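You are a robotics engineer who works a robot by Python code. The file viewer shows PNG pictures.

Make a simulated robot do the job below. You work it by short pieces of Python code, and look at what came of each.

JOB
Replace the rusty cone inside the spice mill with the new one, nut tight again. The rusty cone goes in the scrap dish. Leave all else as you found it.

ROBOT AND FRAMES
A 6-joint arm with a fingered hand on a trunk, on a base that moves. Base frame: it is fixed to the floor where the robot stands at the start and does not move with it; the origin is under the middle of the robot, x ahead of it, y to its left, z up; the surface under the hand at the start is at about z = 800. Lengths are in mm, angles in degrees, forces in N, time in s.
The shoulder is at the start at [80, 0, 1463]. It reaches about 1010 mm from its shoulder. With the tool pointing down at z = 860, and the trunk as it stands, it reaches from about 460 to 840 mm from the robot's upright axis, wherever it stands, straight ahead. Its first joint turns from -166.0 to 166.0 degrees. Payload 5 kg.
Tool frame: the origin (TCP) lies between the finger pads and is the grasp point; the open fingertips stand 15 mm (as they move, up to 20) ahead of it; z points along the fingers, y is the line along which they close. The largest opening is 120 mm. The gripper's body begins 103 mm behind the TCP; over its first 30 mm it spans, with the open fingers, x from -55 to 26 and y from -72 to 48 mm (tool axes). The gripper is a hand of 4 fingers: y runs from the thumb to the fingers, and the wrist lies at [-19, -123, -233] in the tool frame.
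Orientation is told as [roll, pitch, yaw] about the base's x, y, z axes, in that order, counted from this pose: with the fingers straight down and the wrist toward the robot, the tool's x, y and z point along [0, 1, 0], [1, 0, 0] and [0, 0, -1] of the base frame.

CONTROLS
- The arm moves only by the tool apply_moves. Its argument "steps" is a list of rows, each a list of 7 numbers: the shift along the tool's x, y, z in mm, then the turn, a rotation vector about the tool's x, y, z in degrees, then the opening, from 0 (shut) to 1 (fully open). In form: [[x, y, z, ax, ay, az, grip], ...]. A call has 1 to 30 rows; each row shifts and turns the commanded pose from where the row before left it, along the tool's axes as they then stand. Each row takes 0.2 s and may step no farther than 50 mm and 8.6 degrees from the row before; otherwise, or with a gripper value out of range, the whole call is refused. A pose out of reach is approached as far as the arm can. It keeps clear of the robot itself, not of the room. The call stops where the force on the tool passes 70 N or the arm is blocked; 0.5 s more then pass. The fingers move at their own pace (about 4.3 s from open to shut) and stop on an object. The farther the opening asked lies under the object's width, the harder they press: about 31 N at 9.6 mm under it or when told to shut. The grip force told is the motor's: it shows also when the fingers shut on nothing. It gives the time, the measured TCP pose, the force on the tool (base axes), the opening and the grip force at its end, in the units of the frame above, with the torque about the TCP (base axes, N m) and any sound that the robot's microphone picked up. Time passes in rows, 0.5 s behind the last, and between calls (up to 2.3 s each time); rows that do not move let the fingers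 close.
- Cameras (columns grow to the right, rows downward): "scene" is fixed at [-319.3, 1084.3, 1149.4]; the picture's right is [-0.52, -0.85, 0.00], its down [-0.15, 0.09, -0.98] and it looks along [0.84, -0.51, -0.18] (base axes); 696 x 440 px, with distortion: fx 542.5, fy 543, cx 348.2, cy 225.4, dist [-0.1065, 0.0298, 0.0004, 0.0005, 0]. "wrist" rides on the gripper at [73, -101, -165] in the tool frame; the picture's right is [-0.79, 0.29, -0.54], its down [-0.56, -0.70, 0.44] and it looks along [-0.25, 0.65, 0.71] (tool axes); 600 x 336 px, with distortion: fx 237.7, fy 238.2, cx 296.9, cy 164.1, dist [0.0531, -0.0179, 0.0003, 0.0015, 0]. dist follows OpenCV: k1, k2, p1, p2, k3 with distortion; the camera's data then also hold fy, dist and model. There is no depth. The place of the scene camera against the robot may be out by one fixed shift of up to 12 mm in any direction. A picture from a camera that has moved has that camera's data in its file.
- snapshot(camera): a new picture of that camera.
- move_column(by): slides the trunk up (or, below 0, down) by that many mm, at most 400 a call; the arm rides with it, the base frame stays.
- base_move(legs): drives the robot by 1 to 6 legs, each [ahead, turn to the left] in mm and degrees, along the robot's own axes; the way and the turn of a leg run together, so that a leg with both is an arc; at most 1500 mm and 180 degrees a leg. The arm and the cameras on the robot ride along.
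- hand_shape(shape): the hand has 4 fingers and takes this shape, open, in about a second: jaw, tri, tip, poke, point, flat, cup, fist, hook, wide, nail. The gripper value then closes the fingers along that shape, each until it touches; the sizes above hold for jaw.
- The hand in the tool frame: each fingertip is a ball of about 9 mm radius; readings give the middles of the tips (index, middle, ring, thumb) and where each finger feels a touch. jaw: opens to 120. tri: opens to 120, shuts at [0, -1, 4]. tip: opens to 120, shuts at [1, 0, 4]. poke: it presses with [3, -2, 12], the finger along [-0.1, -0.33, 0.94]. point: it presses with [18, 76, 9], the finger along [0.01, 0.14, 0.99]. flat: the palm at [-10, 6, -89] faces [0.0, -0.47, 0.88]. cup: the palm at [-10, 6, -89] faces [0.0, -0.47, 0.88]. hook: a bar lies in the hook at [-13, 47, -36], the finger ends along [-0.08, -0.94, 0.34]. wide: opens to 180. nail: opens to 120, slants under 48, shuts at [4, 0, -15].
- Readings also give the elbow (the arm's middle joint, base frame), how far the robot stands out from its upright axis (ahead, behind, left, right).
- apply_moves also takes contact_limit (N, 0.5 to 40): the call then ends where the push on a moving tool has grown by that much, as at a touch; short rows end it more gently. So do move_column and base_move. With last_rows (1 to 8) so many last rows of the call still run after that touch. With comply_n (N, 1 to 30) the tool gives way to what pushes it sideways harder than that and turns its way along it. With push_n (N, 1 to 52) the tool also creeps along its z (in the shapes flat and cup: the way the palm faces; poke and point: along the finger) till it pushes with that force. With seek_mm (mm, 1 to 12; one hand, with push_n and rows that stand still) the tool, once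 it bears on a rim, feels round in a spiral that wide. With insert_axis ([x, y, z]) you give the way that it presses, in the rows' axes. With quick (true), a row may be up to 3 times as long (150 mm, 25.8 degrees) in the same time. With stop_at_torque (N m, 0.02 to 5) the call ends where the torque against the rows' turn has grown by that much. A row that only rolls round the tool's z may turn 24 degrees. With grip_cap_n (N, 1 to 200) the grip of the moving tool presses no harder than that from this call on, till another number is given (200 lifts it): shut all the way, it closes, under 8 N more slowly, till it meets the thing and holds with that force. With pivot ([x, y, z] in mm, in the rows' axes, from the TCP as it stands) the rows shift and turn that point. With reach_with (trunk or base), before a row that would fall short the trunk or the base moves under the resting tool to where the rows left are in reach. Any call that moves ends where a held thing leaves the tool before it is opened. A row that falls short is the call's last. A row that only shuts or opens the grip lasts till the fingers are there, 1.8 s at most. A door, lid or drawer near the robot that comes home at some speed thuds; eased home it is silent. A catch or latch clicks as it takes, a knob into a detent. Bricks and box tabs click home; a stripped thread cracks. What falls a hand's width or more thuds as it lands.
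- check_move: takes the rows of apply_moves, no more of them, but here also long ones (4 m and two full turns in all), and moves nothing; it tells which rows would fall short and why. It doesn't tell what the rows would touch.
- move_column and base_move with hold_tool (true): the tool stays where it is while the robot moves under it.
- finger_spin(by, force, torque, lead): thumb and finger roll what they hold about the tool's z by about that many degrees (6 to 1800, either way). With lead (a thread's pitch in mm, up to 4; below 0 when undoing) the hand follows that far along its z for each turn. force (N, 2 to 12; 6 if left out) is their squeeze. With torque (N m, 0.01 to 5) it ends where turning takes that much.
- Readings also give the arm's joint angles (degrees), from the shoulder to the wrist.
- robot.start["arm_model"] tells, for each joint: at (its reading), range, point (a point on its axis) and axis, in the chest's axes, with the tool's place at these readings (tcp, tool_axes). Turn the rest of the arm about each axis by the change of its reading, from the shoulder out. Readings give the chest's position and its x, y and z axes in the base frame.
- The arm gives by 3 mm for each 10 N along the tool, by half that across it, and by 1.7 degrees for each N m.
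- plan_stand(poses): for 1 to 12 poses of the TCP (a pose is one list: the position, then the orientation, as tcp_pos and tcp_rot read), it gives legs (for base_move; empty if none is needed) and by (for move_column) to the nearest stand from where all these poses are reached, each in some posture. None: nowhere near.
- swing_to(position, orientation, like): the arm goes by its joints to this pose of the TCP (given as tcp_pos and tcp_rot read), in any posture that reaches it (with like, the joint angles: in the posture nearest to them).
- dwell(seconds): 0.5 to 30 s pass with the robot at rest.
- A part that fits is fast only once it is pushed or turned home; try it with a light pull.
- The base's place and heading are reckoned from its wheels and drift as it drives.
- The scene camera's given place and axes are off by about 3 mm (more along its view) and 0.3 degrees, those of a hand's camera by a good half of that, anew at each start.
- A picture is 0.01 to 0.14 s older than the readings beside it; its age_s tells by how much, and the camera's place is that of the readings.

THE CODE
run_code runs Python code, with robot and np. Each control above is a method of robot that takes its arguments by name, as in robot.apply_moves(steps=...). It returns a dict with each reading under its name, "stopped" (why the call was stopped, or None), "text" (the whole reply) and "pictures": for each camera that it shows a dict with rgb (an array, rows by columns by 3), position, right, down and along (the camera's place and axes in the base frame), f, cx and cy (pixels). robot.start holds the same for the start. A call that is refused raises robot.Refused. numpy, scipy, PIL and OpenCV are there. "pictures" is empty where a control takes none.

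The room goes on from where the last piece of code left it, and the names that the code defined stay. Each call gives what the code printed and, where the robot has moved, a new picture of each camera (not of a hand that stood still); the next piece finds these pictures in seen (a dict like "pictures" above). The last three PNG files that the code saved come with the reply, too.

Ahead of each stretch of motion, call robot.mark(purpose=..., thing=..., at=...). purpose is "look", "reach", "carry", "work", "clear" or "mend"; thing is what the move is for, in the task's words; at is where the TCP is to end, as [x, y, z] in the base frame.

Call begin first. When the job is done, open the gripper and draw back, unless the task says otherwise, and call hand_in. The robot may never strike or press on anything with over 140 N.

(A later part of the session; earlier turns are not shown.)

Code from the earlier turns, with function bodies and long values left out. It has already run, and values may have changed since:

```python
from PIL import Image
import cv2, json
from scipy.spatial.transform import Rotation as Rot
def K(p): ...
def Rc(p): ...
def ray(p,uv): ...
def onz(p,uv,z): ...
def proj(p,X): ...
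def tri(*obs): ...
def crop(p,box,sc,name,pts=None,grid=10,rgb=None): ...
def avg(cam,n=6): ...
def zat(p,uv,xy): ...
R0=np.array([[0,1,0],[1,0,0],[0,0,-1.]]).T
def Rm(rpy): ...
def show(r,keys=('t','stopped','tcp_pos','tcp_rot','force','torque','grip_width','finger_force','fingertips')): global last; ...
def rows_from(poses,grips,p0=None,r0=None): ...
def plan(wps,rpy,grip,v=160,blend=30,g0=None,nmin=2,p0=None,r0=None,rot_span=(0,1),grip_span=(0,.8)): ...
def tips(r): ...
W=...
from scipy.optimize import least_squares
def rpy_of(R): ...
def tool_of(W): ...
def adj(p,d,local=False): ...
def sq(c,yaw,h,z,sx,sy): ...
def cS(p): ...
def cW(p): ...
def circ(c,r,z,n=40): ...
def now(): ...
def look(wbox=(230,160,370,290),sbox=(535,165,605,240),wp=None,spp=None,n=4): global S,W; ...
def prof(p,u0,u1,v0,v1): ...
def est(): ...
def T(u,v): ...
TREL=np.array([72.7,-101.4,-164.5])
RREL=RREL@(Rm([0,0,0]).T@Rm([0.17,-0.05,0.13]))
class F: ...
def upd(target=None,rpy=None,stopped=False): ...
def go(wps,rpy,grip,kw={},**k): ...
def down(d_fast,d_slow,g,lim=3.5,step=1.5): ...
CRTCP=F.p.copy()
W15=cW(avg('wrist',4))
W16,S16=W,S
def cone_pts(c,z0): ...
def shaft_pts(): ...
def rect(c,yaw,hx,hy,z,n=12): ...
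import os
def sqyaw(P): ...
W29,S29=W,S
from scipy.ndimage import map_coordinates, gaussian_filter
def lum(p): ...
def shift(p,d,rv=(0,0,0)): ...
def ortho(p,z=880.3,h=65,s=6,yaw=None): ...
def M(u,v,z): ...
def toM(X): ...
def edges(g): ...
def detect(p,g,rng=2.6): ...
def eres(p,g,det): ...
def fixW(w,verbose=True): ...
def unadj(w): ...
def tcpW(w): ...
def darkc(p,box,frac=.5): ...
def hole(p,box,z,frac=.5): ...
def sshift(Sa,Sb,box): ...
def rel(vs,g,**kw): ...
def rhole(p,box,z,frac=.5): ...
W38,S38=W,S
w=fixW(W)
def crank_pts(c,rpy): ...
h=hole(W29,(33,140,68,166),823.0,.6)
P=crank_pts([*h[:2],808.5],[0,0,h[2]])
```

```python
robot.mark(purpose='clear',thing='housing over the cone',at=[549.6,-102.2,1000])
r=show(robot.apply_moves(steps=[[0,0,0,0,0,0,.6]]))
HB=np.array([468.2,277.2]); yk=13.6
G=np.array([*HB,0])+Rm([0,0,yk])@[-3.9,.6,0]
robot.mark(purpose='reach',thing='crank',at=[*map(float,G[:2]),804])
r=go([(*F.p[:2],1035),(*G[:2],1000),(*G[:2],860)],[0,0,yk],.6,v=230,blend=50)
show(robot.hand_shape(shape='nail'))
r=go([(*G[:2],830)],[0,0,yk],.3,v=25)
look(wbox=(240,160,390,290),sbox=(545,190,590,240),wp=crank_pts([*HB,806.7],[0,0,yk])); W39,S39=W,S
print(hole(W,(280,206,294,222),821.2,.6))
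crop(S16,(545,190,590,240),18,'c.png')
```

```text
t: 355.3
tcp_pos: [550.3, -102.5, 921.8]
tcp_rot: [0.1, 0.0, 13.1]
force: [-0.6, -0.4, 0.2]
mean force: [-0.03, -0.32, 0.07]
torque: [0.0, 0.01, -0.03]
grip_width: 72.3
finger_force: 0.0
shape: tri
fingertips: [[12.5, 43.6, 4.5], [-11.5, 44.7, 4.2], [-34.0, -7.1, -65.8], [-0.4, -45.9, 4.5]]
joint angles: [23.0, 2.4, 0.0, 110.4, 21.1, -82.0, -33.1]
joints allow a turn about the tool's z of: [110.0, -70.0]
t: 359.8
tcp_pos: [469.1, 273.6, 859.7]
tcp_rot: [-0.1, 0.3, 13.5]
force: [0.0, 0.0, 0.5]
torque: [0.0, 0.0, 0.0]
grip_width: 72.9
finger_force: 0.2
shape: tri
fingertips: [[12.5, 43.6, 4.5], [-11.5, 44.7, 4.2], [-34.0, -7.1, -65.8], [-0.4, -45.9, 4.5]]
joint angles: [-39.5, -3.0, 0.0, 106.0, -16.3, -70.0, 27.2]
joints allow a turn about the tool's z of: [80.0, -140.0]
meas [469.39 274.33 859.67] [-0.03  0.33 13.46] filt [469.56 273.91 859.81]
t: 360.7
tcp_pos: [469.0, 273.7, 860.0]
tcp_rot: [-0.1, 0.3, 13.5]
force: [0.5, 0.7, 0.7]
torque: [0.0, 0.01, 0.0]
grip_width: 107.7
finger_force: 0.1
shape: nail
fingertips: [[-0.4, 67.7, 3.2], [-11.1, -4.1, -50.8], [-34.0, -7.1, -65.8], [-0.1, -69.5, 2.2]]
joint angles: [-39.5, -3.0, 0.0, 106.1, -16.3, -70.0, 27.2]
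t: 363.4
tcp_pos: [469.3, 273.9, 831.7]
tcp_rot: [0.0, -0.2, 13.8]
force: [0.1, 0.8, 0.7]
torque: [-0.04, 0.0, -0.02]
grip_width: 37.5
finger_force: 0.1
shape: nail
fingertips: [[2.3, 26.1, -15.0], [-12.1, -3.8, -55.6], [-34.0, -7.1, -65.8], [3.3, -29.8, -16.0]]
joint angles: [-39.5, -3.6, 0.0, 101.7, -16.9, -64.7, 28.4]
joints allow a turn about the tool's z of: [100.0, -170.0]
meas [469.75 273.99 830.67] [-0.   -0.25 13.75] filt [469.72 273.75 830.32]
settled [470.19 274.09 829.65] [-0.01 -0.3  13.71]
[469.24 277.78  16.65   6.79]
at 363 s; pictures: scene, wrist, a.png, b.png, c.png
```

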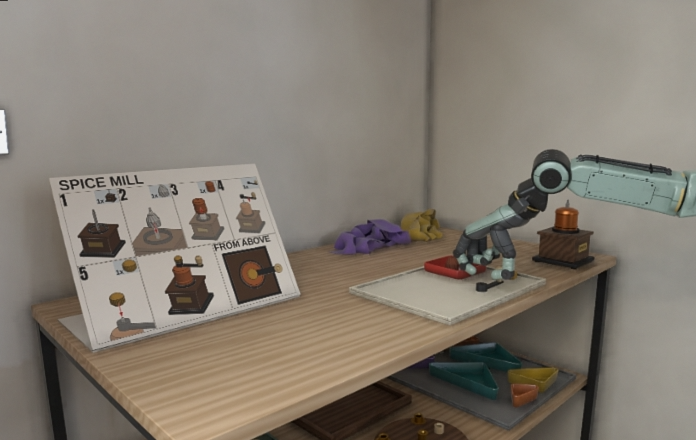

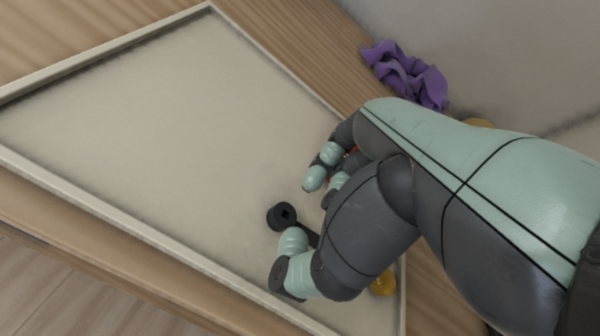

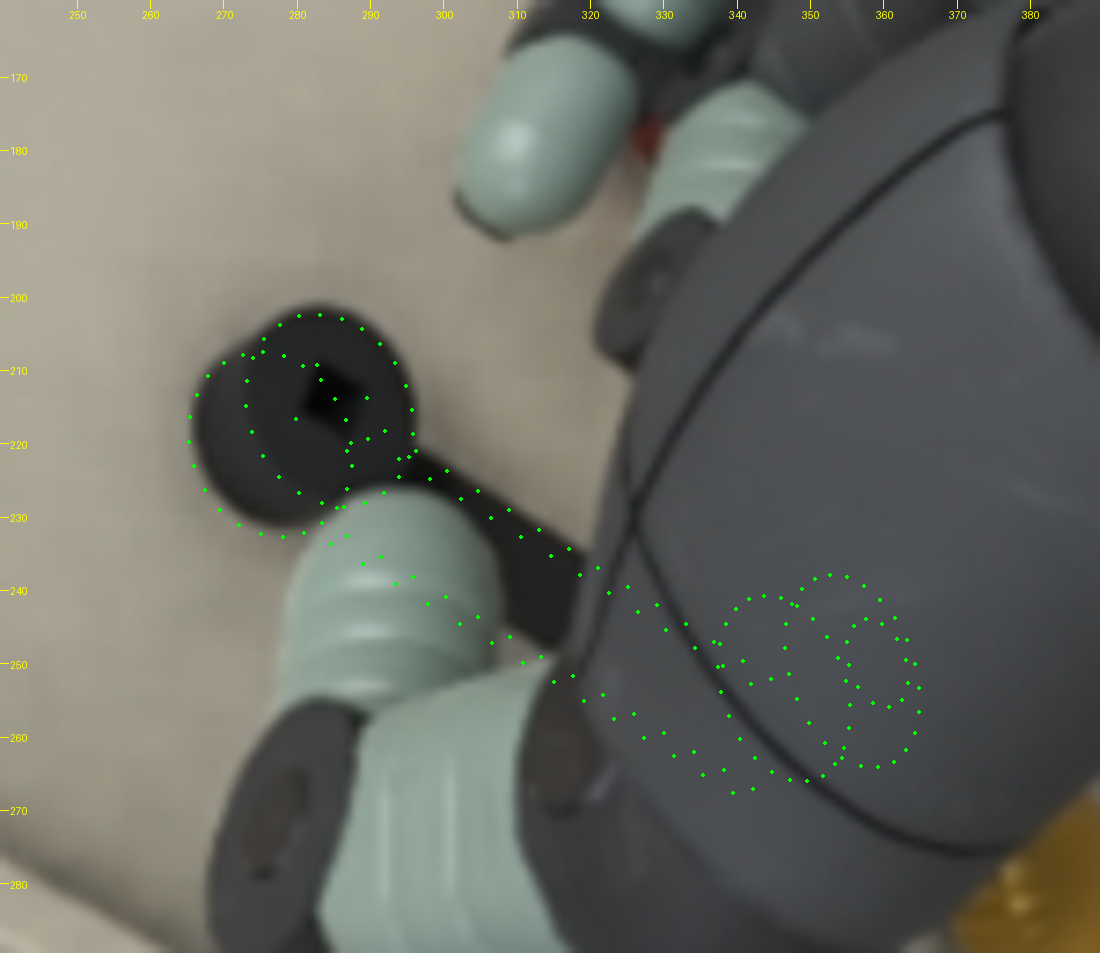

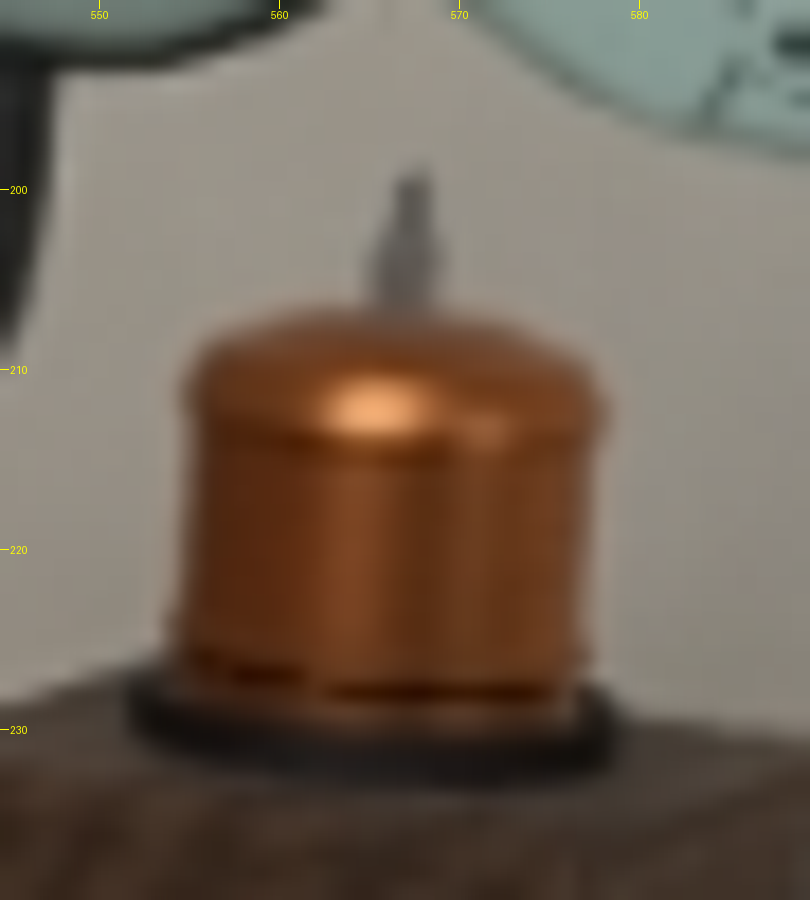

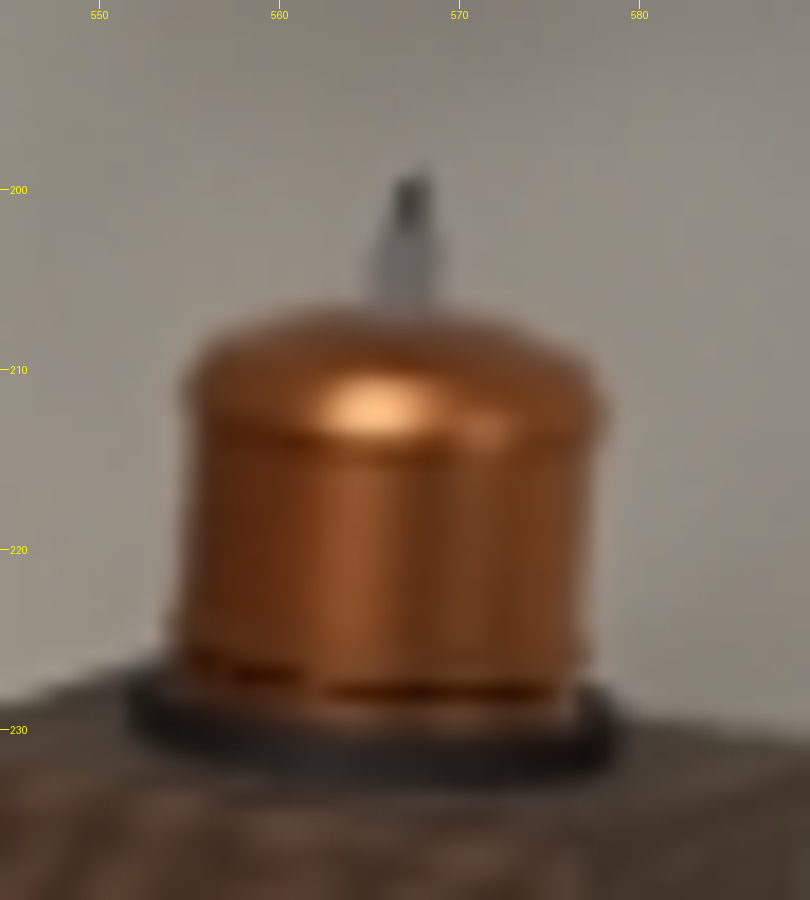

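```python
r=rel([(.3,.4,-4),(.2,.3,-5),(0,0,-5),(0,0,-5),(0,0,-3)]+[(0,0,-1.5)]*7,.27,contact_limit=3)
r=rel([(0,0,.6)]+[(0,0,0)]*7,0,grip_cap_n=20)
look(wbox=(250,165,400,290),sbox=(450,245,530,310)); W40,S40=W,S
```

```text
t: 366.4
tcp_pos: [469.5, 274.1, 801.5]
tcp_rot: [0.1, -0.3, 13.8]
force: [-0.7, -0.3, 2.7]
torque: [0.02, -0.07, 0.03]
grip_width: 32.1
finger_force: 0.1
shape: nail
fingertips: [[2.7, 25.5, -15.0], [-12.3, -4.1, -55.9], [-32.7, -7.4, -64.8], [3.1, -27.2, -16.9]]
touch: [[7.8, 20.5, -5.2], -, -, -]
joint angles: [-39.5, -3.5, 0.0, 96.7, -17.7, -59.9, 30.1]
joints allow a turn about the tool's z of: [140.0, -190.0]
stopped in row 12: the force on the tool changed by as much as was asked; the commanded pose now lies on the row's line, as far along as the tool got
meas [469.5  274.14 801.21] [ 0.15 -0.33 13.73] filt [469.85 274.29 801.2 ]
t: 369.0
tcp_pos: [469.2, 273.9, 801.1]
tcp_rot: [0.0, -0.2, 13.8]
force: [-0.8, 0.5, 1.4]
mean force: [-0.1, 0.05, 1.17]
torque: [0.02, 0.01, 0.02]
grip_width: 17.6
finger_force: 8.5
shape: nail
fingertips: [[5.1, 17.1, -15.3], [-11.8, -2.9, -68.8], [-33.3, -6.2, -76.8], [3.7, -20.6, -16.6]]
touch: [[6.0, 11.5, -14.2], -, -, [4.1, -13.3, -16.2]]
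joint angles: [-39.5, -3.5, 0.0, 96.7, -17.7, -60.1, 30.1]
joints allow a turn about the tool's z of: [140.0, -190.0]
meas [469.19 273.97 800.83] [ 0.07 -0.22 13.72] filt [469.54 274.14 801.24]
settled [469.18 274.04 800.56] [ 0.15 -0.25 13.64]
at 369 s; pictures: scene, wrist, a.png, b.png
```

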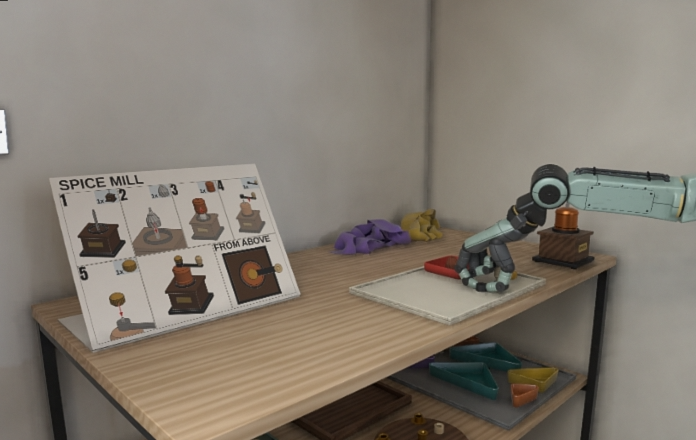

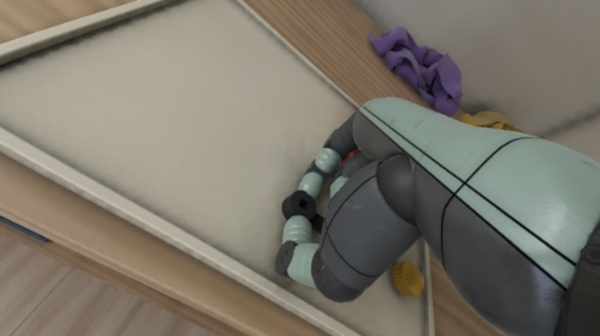

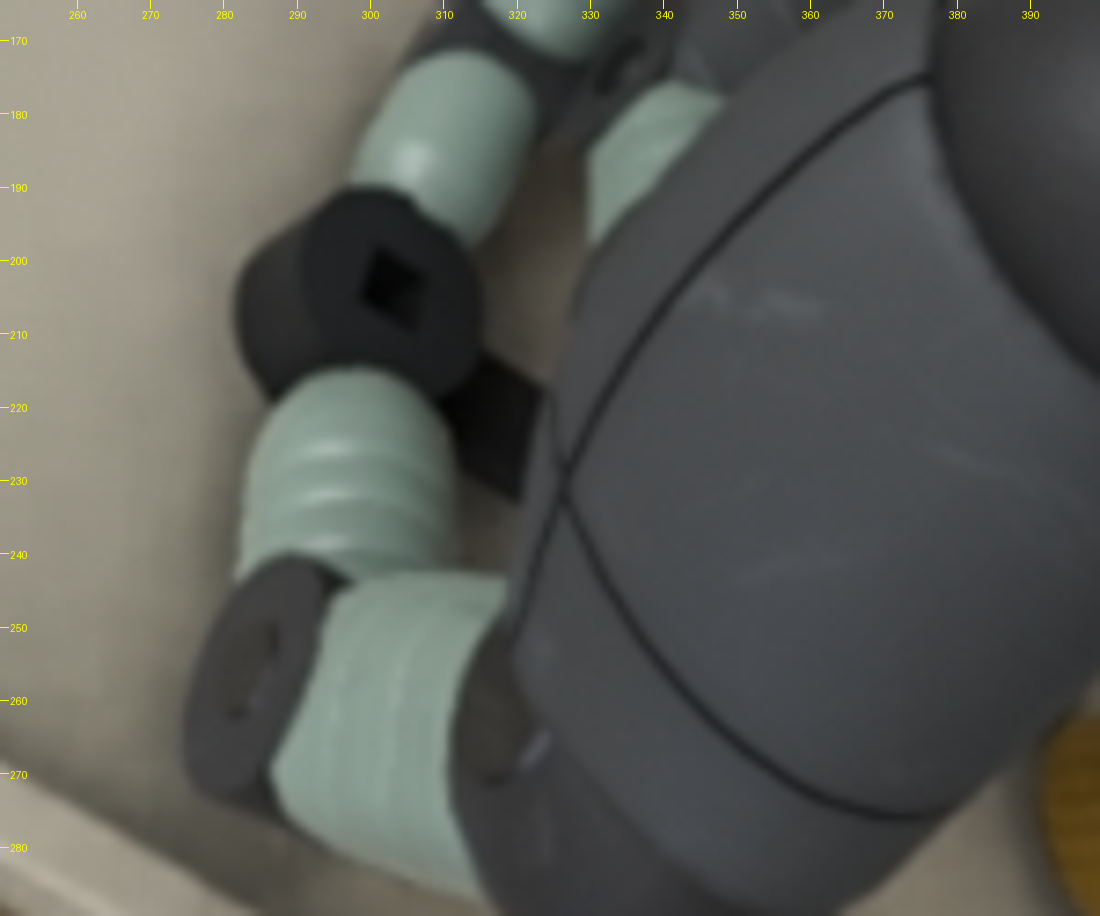

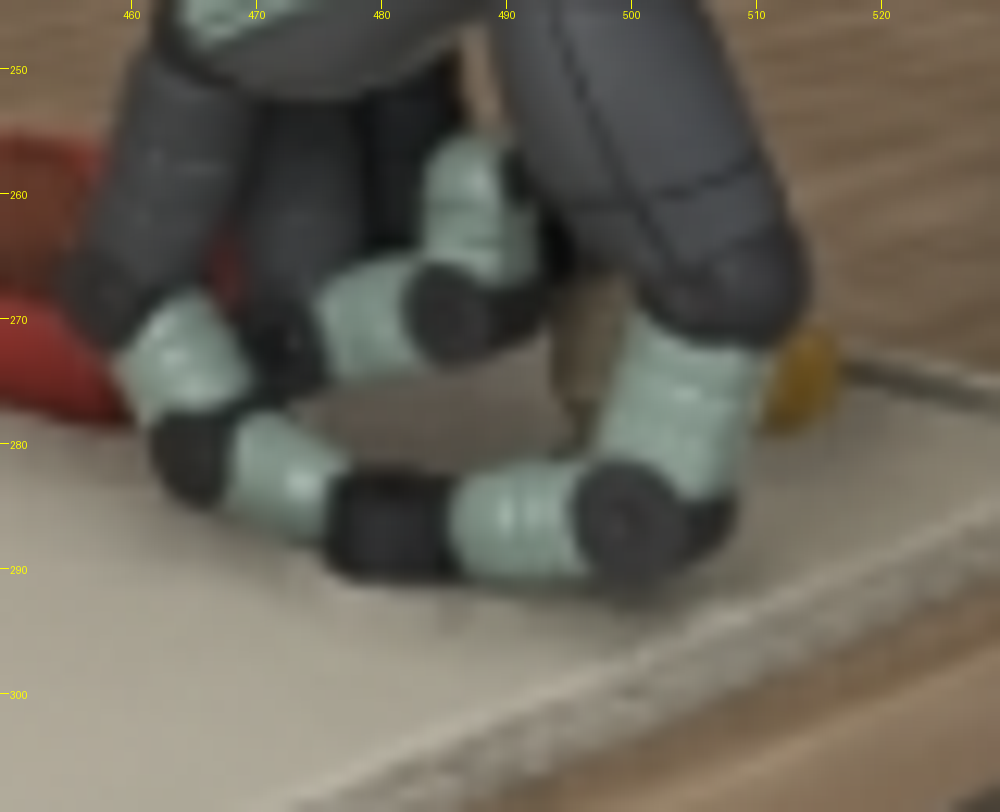

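```python
r=show(robot.apply_moves(steps=[[0,0,0,0,0,0,0]]*5))
look(wbox=(250,165,400,290),sbox=(450,245,530,310)); W41,S41=W,S
```

```text
t: 370.1
tcp_pos: [469.2, 273.9, 801.1]
tcp_rot: [0.0, -0.2, 13.8]
force: [-0.4, 0.0, 1.6]
mean force: [-0.15, 0.08, 1.49]
torque: [0.0, -0.04, 0.0]
grip_width: 17.6
finger_force: 9.4
shape: nail
fingertips: [[5.1, 17.1, -15.3], [-11.8, -2.9, -68.8], [-33.3, -6.2, -76.8], [3.7, -20.6, -16.6]]
touch: [[6.4, 10.0, -13.9], -, -, [4.4, -13.2, -17.0]]
joint angles: [-39.5, -3.5, 0.0, 96.7, -17.7, -60.1, 30.1]
joints allow a turn about the tool's z of: [140.0, -190.0]
settled [469.18 274.02 800.56] [ 0.14 -0.25 13.64]
at 370 s; pictures: scene, wrist, a.png, b.png
```

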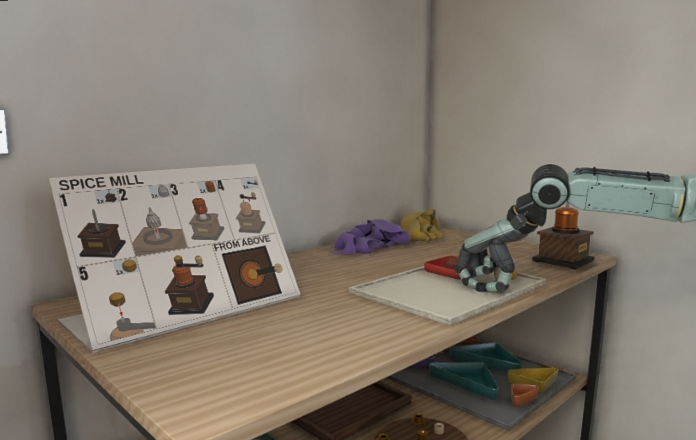

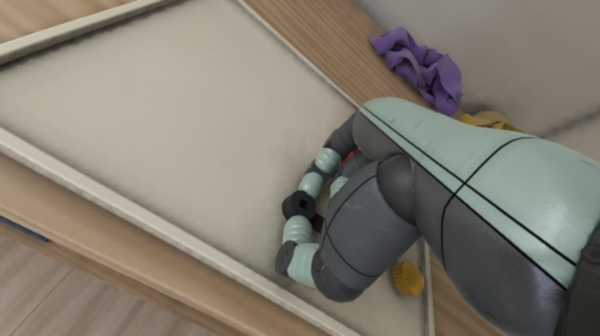

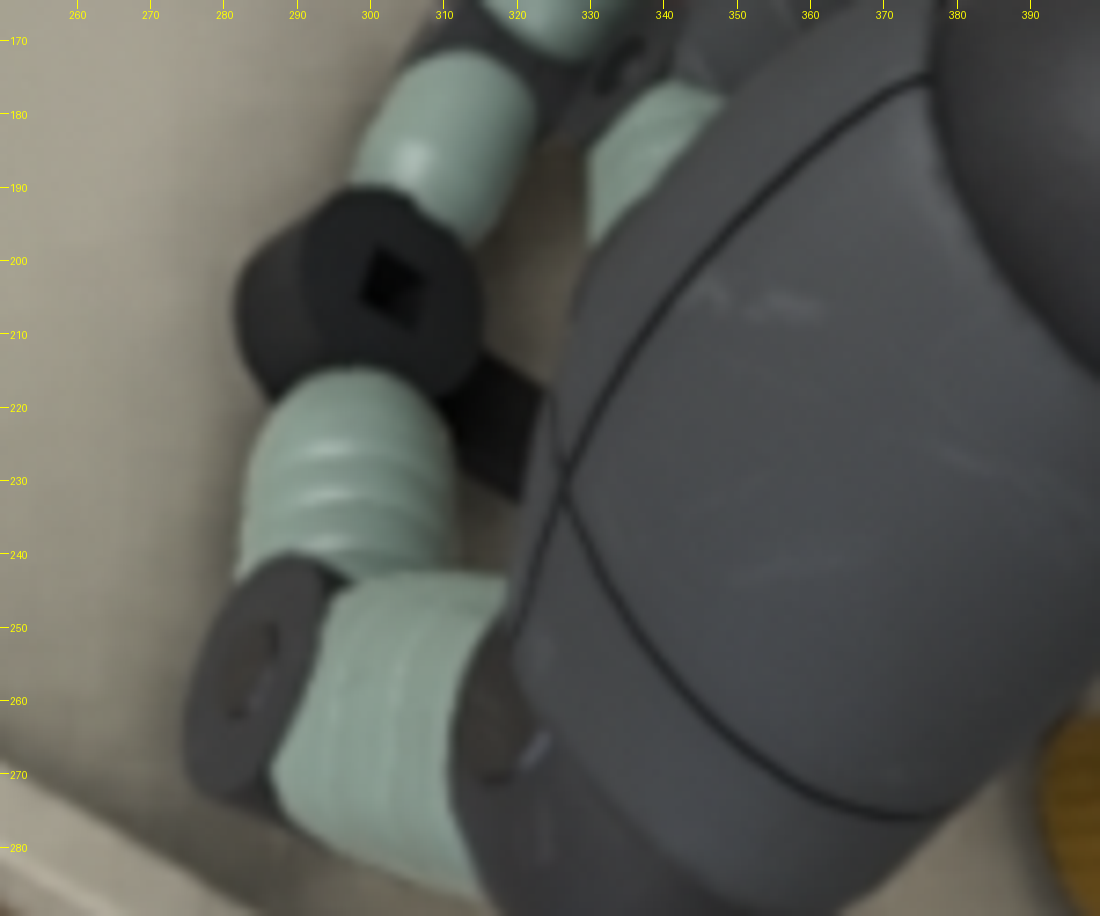

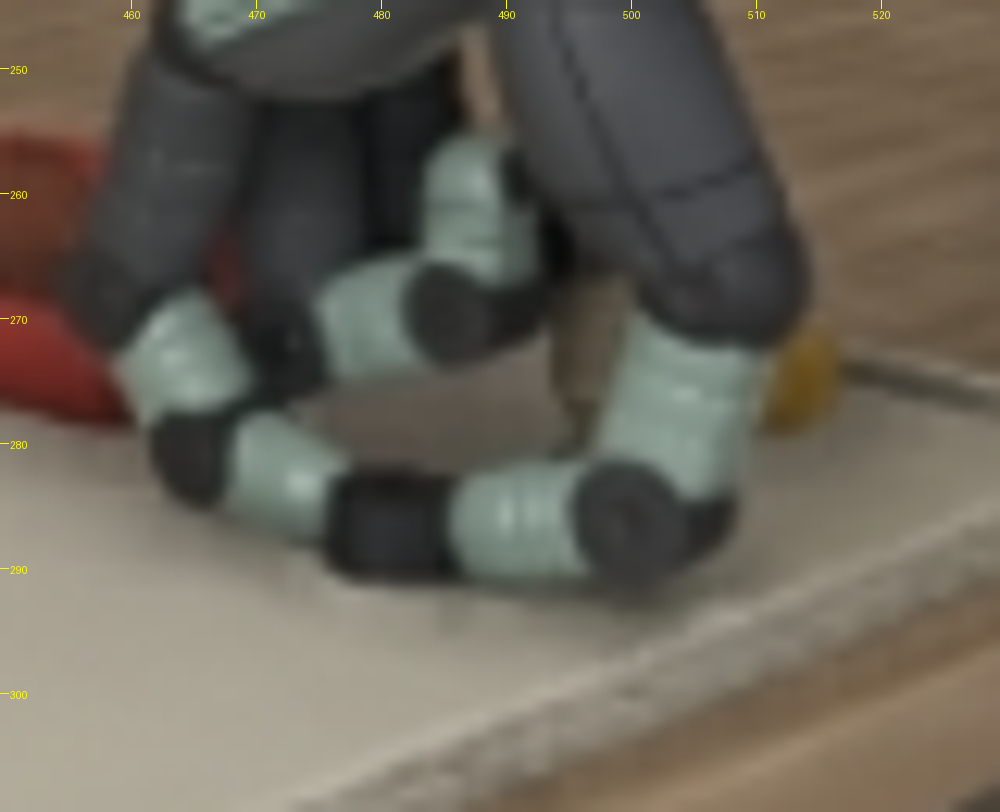

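```python
KG=F.p.copy()
robot.mark(purpose='carry',thing='crank',at=[551,-107,937])
r=rel([(0,0,.5),(0,0,.5),(0,0,.3),(0,0,.3),(0,0,.4),(0,0,1),(0,0,2),(0,0,4),(0,0,6),(0,0,5)],0)
look(wbox=(250,165,400,290),sbox=(450,245,530,310)); W42,S42=W,S
```

```text
t: 372.6
tcp_pos: [468.3, 273.4, 822.9]
tcp_rot: [0.0, -0.1, 13.8]
force: [-0.2, 0.3, -0.8]
torque: [0.03, -0.02, -0.01]
grip_width: 17.6
finger_force: 14.8
shape: nail
fingertips: [[5.1, 17.1, -15.3], [-11.8, -2.9, -68.8], [-32.6, -5.0, -78.0], [3.7, -20.6, -16.6]]
touch: [[5.4, 10.9, -14.8], -, -, [4.8, -12.9, -17.3]]
joint angles: [-39.6, -3.6, 0.0, 100.3, -17.1, -63.4, 29.0]
joints allow a turn about the tool's z of: [110.0, -190.0]
meas [468.86 274.26 822.59] [ 0.05 -0.13 13.74] filt [469.24 274.2  821.88]
settled [469.42 275.13 822.27] [ 0.09 -0.16 13.69]
at 373 s; pictures: scene, wrist, a.png, b.png
```

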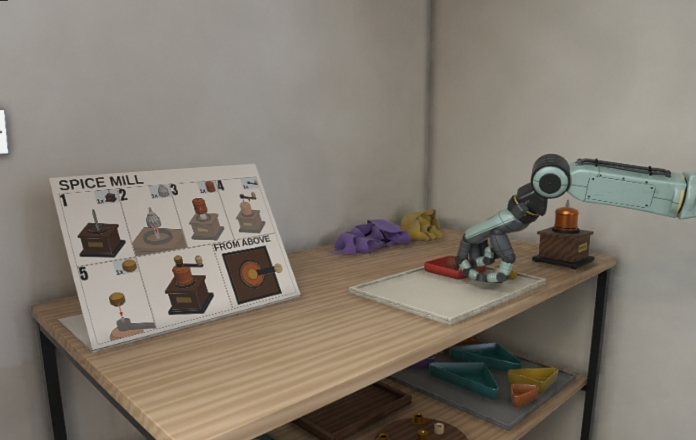

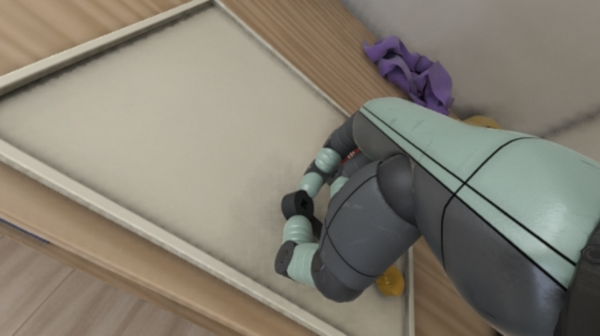

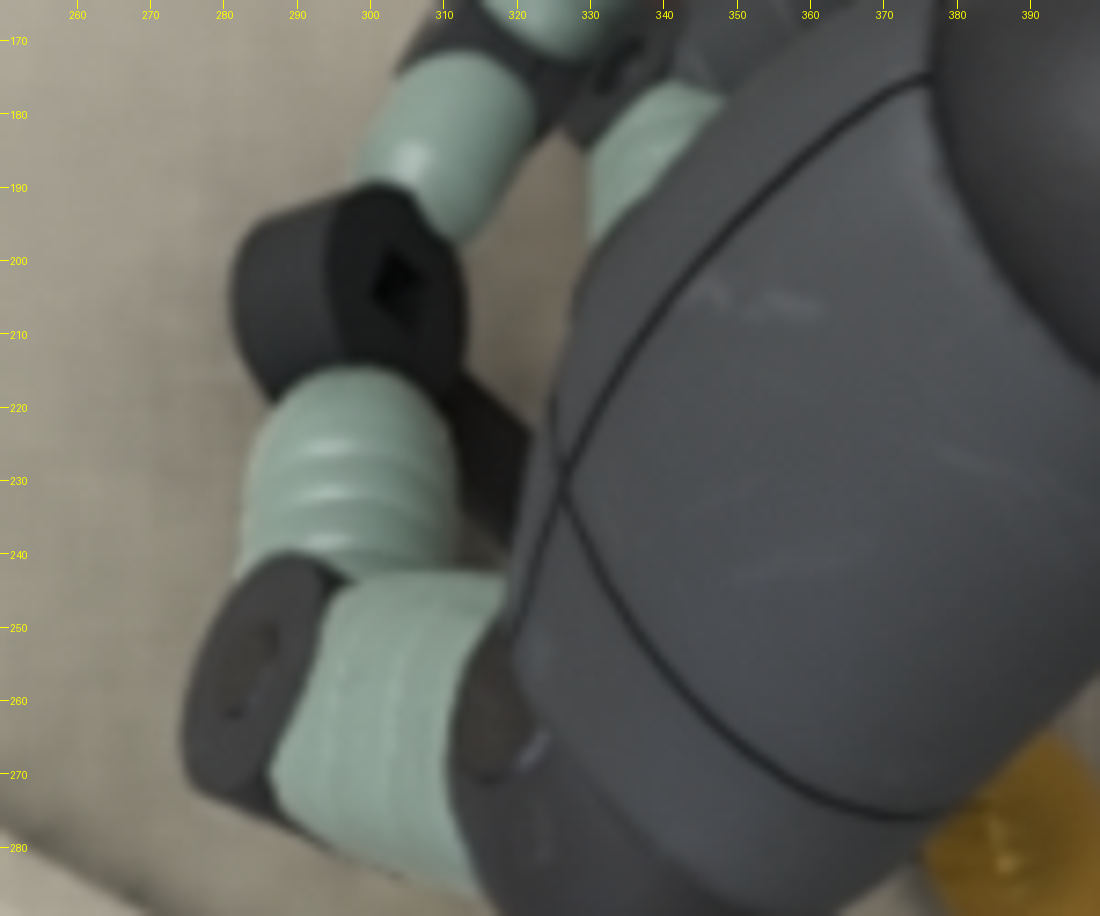

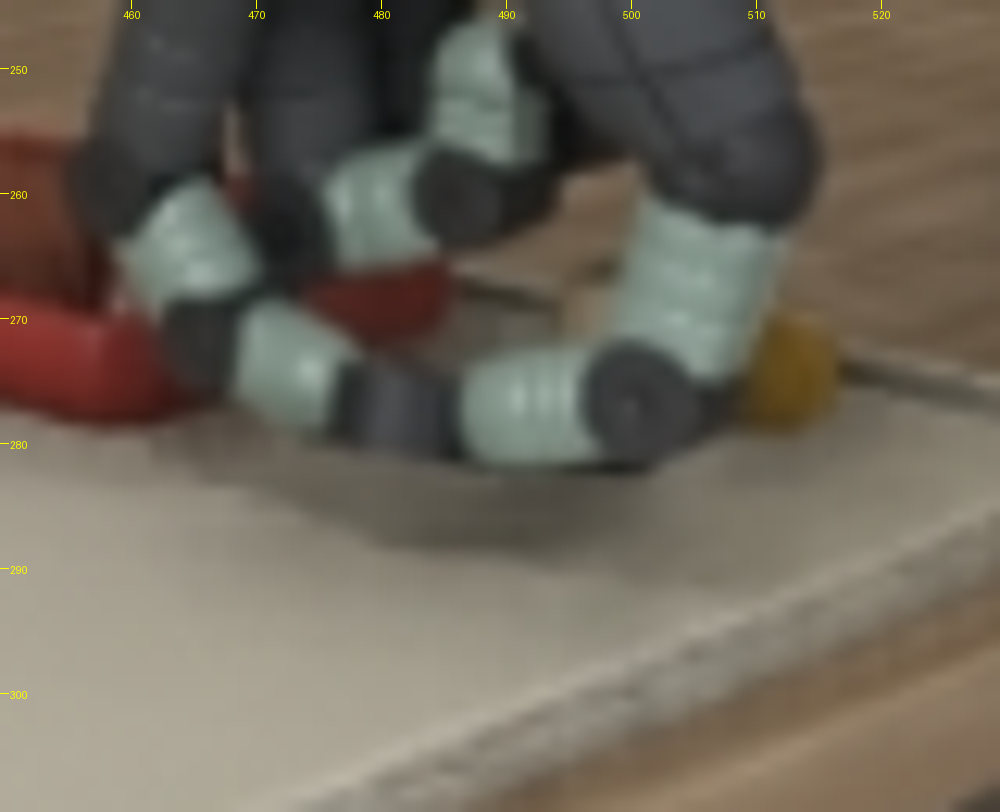

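```python
robot.mark(purpose='mend',thing='crank',at=[*map(float,KG+[0,0,2])])
r=rel([(0,0,0)]*3+[(0,0,-1),(0,0,-2),(0,0,-3),(0,0,-3.5),(0,0,-3.5),(0,0,-3),(0,0,-1.5),(0,0,-.8)]+[(0,0,0)]*3,0,grip_cap_n=30)
look(wbox=(250,165,400,290),sbox=(450,245,530,310)); W43,S43=W,S
```

```text
t: 375.5
tcp_pos: [470.0, 275.1, 804.0]
tcp_rot: [-0.2, -0.1, 13.7]
force: [-0.2, 0.2, 0.9]
mean force: [-0.61, 0.16, 0.48]
torque: [-0.06, -0.02, -0.05]
grip_width: 15.4
finger_force: 30.2
shape: nail
fingertips: [[4.0, 16.0, -15.0], [-11.8, -2.9, -68.8], [-32.6, -5.0, -78.0], [4.2, -18.2, -17.3]]
touch: [[6.9, 10.0, -10.4], -, -, [7.1, -13.1, -12.5]]
joint angles: [-39.6, -3.4, 0.0, 97.0, -17.8, -60.6, 30.1]
joints allow a turn about the tool's z of: [140.0, -190.0]
meas [470.13 274.73 803.55] [-0.16 -0.14 13.65] filt [469.63 274.43 803.57]
settled [470.26 274.36 803.09] [-0.12 -0.19 13.6 ]
at 376 s; pictures: scene, wrist, a.png, b.png
```

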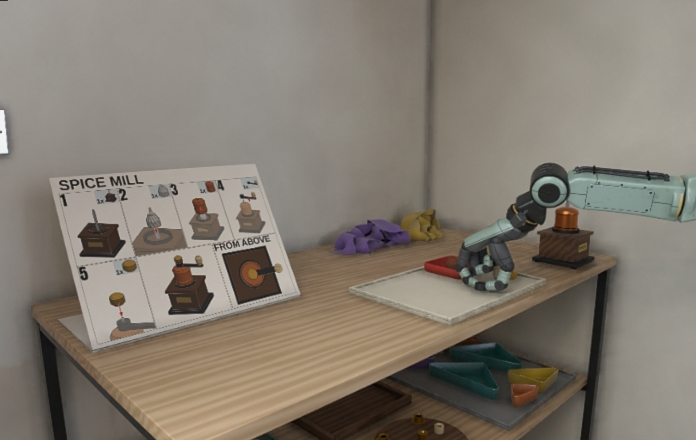

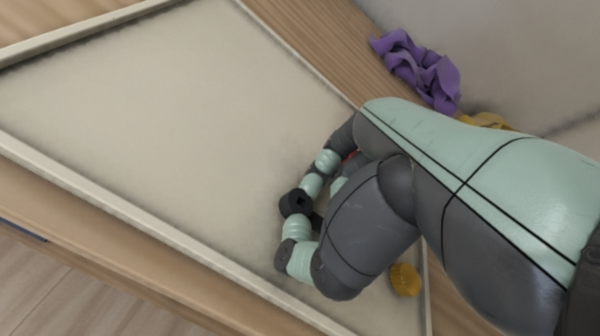

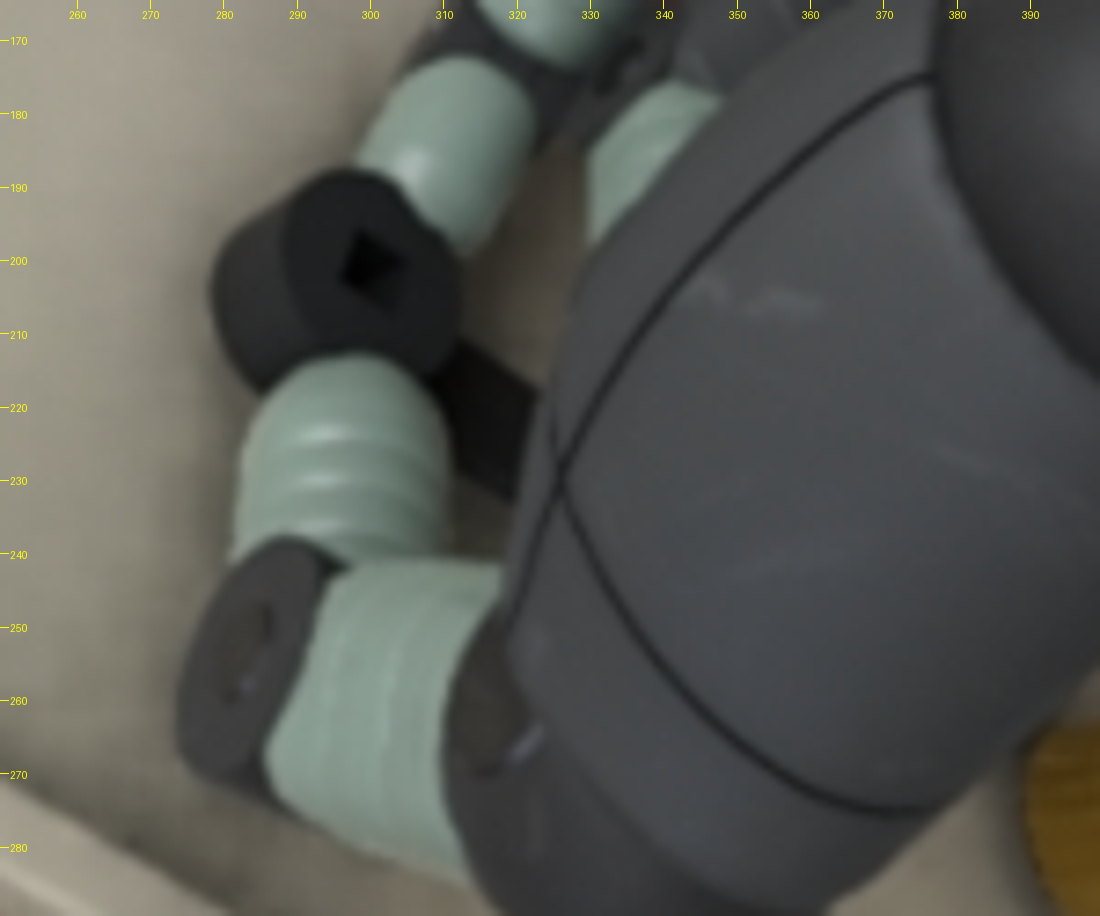

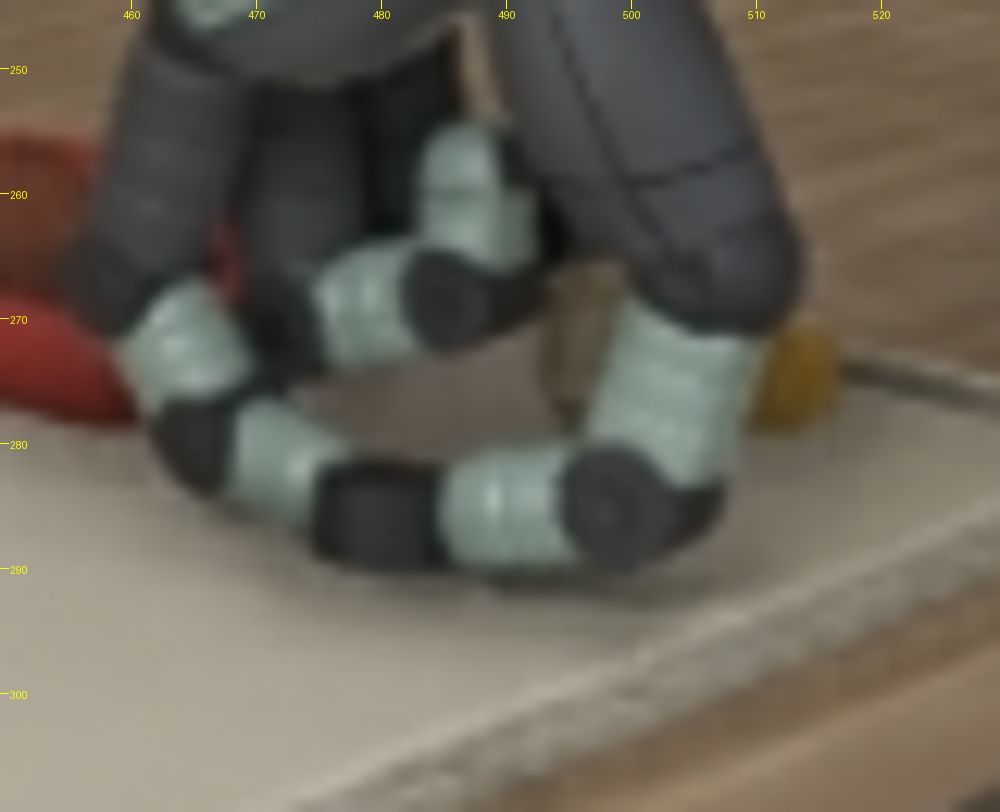

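```python
robot.mark(purpose='carry',thing='crank',at=[551,-110,937])
r=rel([(0,0,1),(0,0,3),(0,0,5),(0,0,6),(0,0,6),(0,0,4)],0)
look(wbox=(250,165,400,290),sbox=(450,245,530,310)); W44,S44=W,S
```

```text
t: 377.1
tcp_pos: [470.5, 274.6, 829.6]
tcp_rot: [-0.1, -0.2, 13.8]
force: [0.7, -0.4, -0.3]
torque: [0.03, -0.02, 0.02]
grip_width: 15.3
finger_force: 30.3
shape: nail
fingertips: [[4.0, 16.0, -15.0], [-11.8, -2.9, -68.8], [-32.6, -5.0, -78.0], [4.2, -18.2, -17.3]]
touch: [[6.8, 10.6, -11.9], -, -, [7.3, -12.9, -13.0]]
joint angles: [-39.4, -3.5, 0.0, 101.3, -16.8, -64.4, 28.4]
joints allow a turn about the tool's z of: [100.0, -170.0]
meas [470.51 274.37 828.36] [ 0.01 -0.17 13.79] filt [470.02 274.4  828.48]
settled [470.53 274.14 827.12] [ 0.11 -0.15 13.77]
at 377 s; pictures: scene, wrist, a.png, b.png
```

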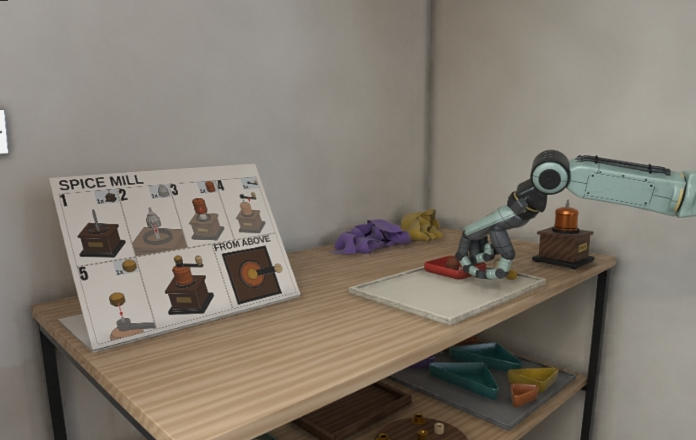

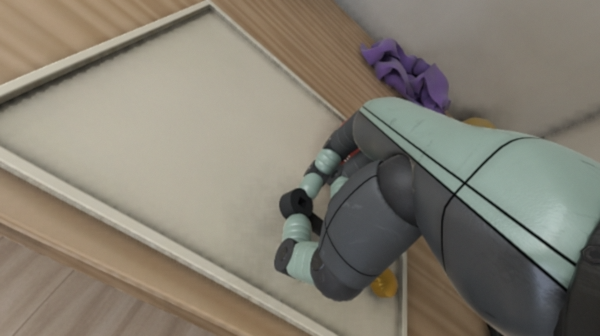

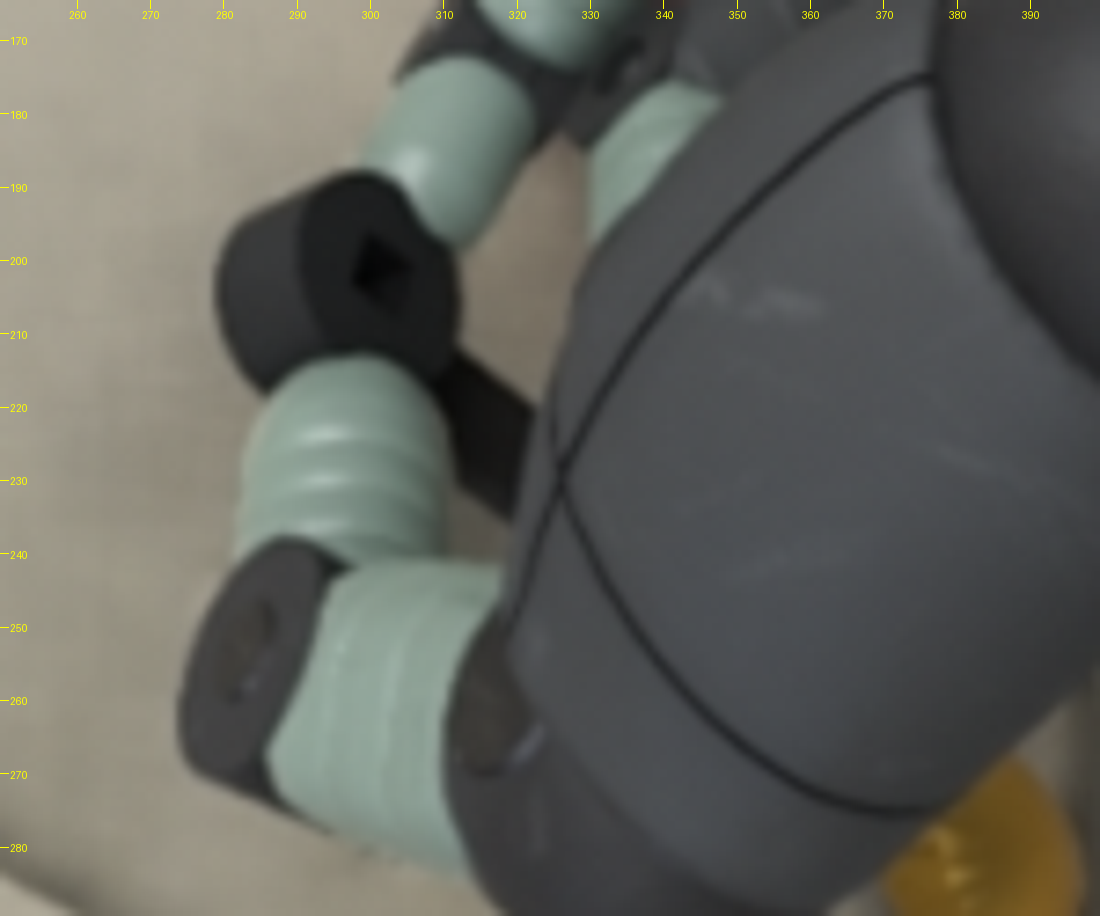

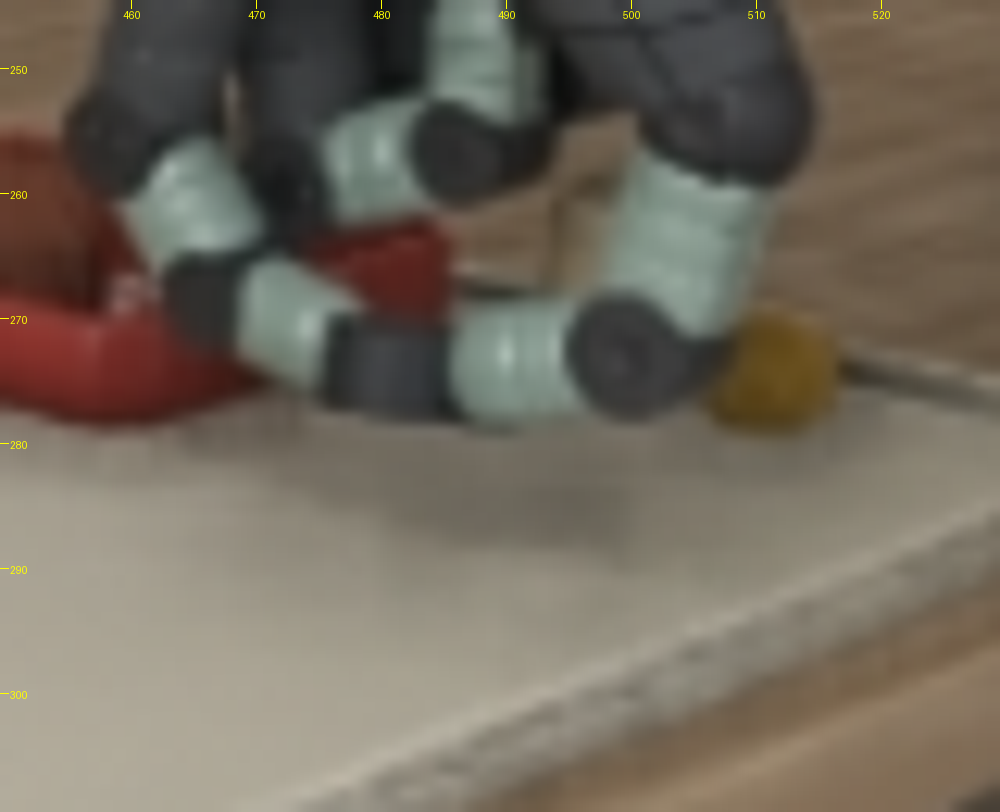

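```python
from matplotlib.path import Path as MPath
```

```text
Traceback (most recent call last):
  File "code60", line 2, in <module>
    from matplotlib.path import Path as MPath
ModuleNotFoundError: No module named 'matplotlib'
at 377 s; pictures: none, as the robot has not moved
```

```python
def toolcam(w):
    q=dict(w); q['position']=TREL.copy(); q['right'],q['down'],q['along']=RREL; return cW(q)
OCC=np.array([(281,226),(286,215),(294,210),(302,210),(309,214),(313,222),(314,238),(317,238),(319,222),(324,205),(330,190),(400,190),(400,300),(270,300)],np.float32)
def cmodel(rh=11.6,H=14.0,hw=7.0,ta=4.0):
    E=[]
    for a in np.radians(np.arange(0,360,6)):
        c,s=np.cos(a),np.sin(a)
        E.append(([rh*c,rh*s,H],[-s,c,0],[c,s,0],'top'))
        if 100<np.degrees(a)<205: E.append(([rh*c,rh*s,0],[-s,c,0],[c,s,0],'bot'))
        elif 66<np.degrees(a)<=100: E.append(([rh*c,rh*s,0],[-s,c,0],[c,s,0],'bot'))
    for y in np.arange(-18,-36,-1.):
        E.append(([hw,y,ta],[0,1,0],[1,0,0],'af')); E.append(([-hw,y,0],[0,1,0],[-1,0,0],'an'))
    return [np.array([e[i] for e in E]) for i in range(4)]
def cpose(x): return R0.T@Rot.from_euler('xyz',x[3:6],degrees=True).as_matrix()
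def cfit(w,x0,dims=(11.6,14,7,4),free=False,prior=(3,3,1,10,3,6),occ=OCC):
    p=toolcam(w); L=np.log(gaussian_filter(lum(p),.5)+25); L=gaussian_filter(lum(p),.5); x=np.r_[x0,dims].astype(float); xp=x.copy()
    for it,rng in enumerate((3,2,1.5)):
        P,Tn,N,lab=cmodel(*x[6:]); R=cpose(x); X=P@R.T+x[:3]; uv=proj(p,X); t=proj(p,X+Tn@R.T*.1)-uv; nn=np.c_[-t[:,1],t[:,0]]/np.linalg.norm(t,axis=1)[:,None]
        nn*=np.sign((nn*(proj(p,X+N@R.T)-uv)).sum(1))[:,None]; idx=[];Q=[]; s=np.arange(-rng,rng+.01,.05)
        for j,q in enumerate(uv):
            if cv2.pointPolygonTest(occ,tuple(map(float,q)),False)>=0: continue
            f=lambda s: map_coordinates(L,[q[1]+s*nn[j,1],q[0]+s*nn[j,0]],order=3)
            gr=f(s+.5)-f(s-.5); m=gr.argmax()
            if 2<m<len(s)-3 and gr[m]>4: idx.append(j);Q.append(q+s[m]*nn[j])
        Q=np.array(Q); sg=np.r_[prior,[1,1,1,1] if free else [.001]*4]
        def rs(x):
            X=cmodel(*x[6:])[0][idx]@cpose(x).T+x[:3]; return np.r_[((proj(p,X)-Q)*nn[idx]).sum(1)/.25,(x-xp)/sg]
        f=least_squares(rs,x,loss='soft_l1',f_scale=1.5); x=f.x
    return x,np.sqrt(np.diag(np.linalg.inv(f.jac.T@f.jac)))[:6],Q,np.abs(f.fun[:len(idx)]).mean()*.25
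a=cfit(W41,[4.5,-1,-5.7,0,0,0],free=True,prior=(3,3,.3,.1,.1,4)); print(a[0],a[1],a[3]); DIM=a[0][6:]
ims=[]
for w,x0 in((W41,a[0][:6]),(W42,[7,-1,-6,15,0,0]),(W43,[8.5,-1,-5.7,2,0,0]),(W44,[8.5,-1,-5.9,9,0,0])):
    b=cfit(w,x0,DIM); print(b[0][:6],b[1],b[3]); crop(w,(270,180,330,240),10,'t.png',pts=b[2]); ims.append(np.array(Image.open('t.png')))
os.remove('t.png'); Image.fromarray(np.vstack([np.hstack(ims[:2]),np.hstack(ims[2:])])).save('a.png')
```

```text
[ 3.2  -0.36 -5.71 -0.01  0.04  1.34 12.06 13.64  6.53  4.  ] [0.16 0.21 0.3  0.1  0.1  0.8 ] 0.15839617789010274
[ 3.22 -0.92 -6.07 -0.7   2.13  1.56] [0.2  0.39 0.47 0.45 0.69 0.41] 0.14302961039016837
[ 6.36 -1.26 -6.67 15.07  3.26  2.95] [0.21 0.37 0.46 0.4  0.53 0.41] 0.16950452745918604
[ 6.82 -0.96 -6.31  1.8   3.36  1.9 ] [0.18 0.34 0.43 0.45 0.56 0.37] 0.1737417234145616
[ 7.06 -0.56 -5.89  8.32  3.14  2.42] [0.19 0.34 0.43 0.42 0.53 0.37] 0.17905330424023094
at 377 s; pictures: a.png
```

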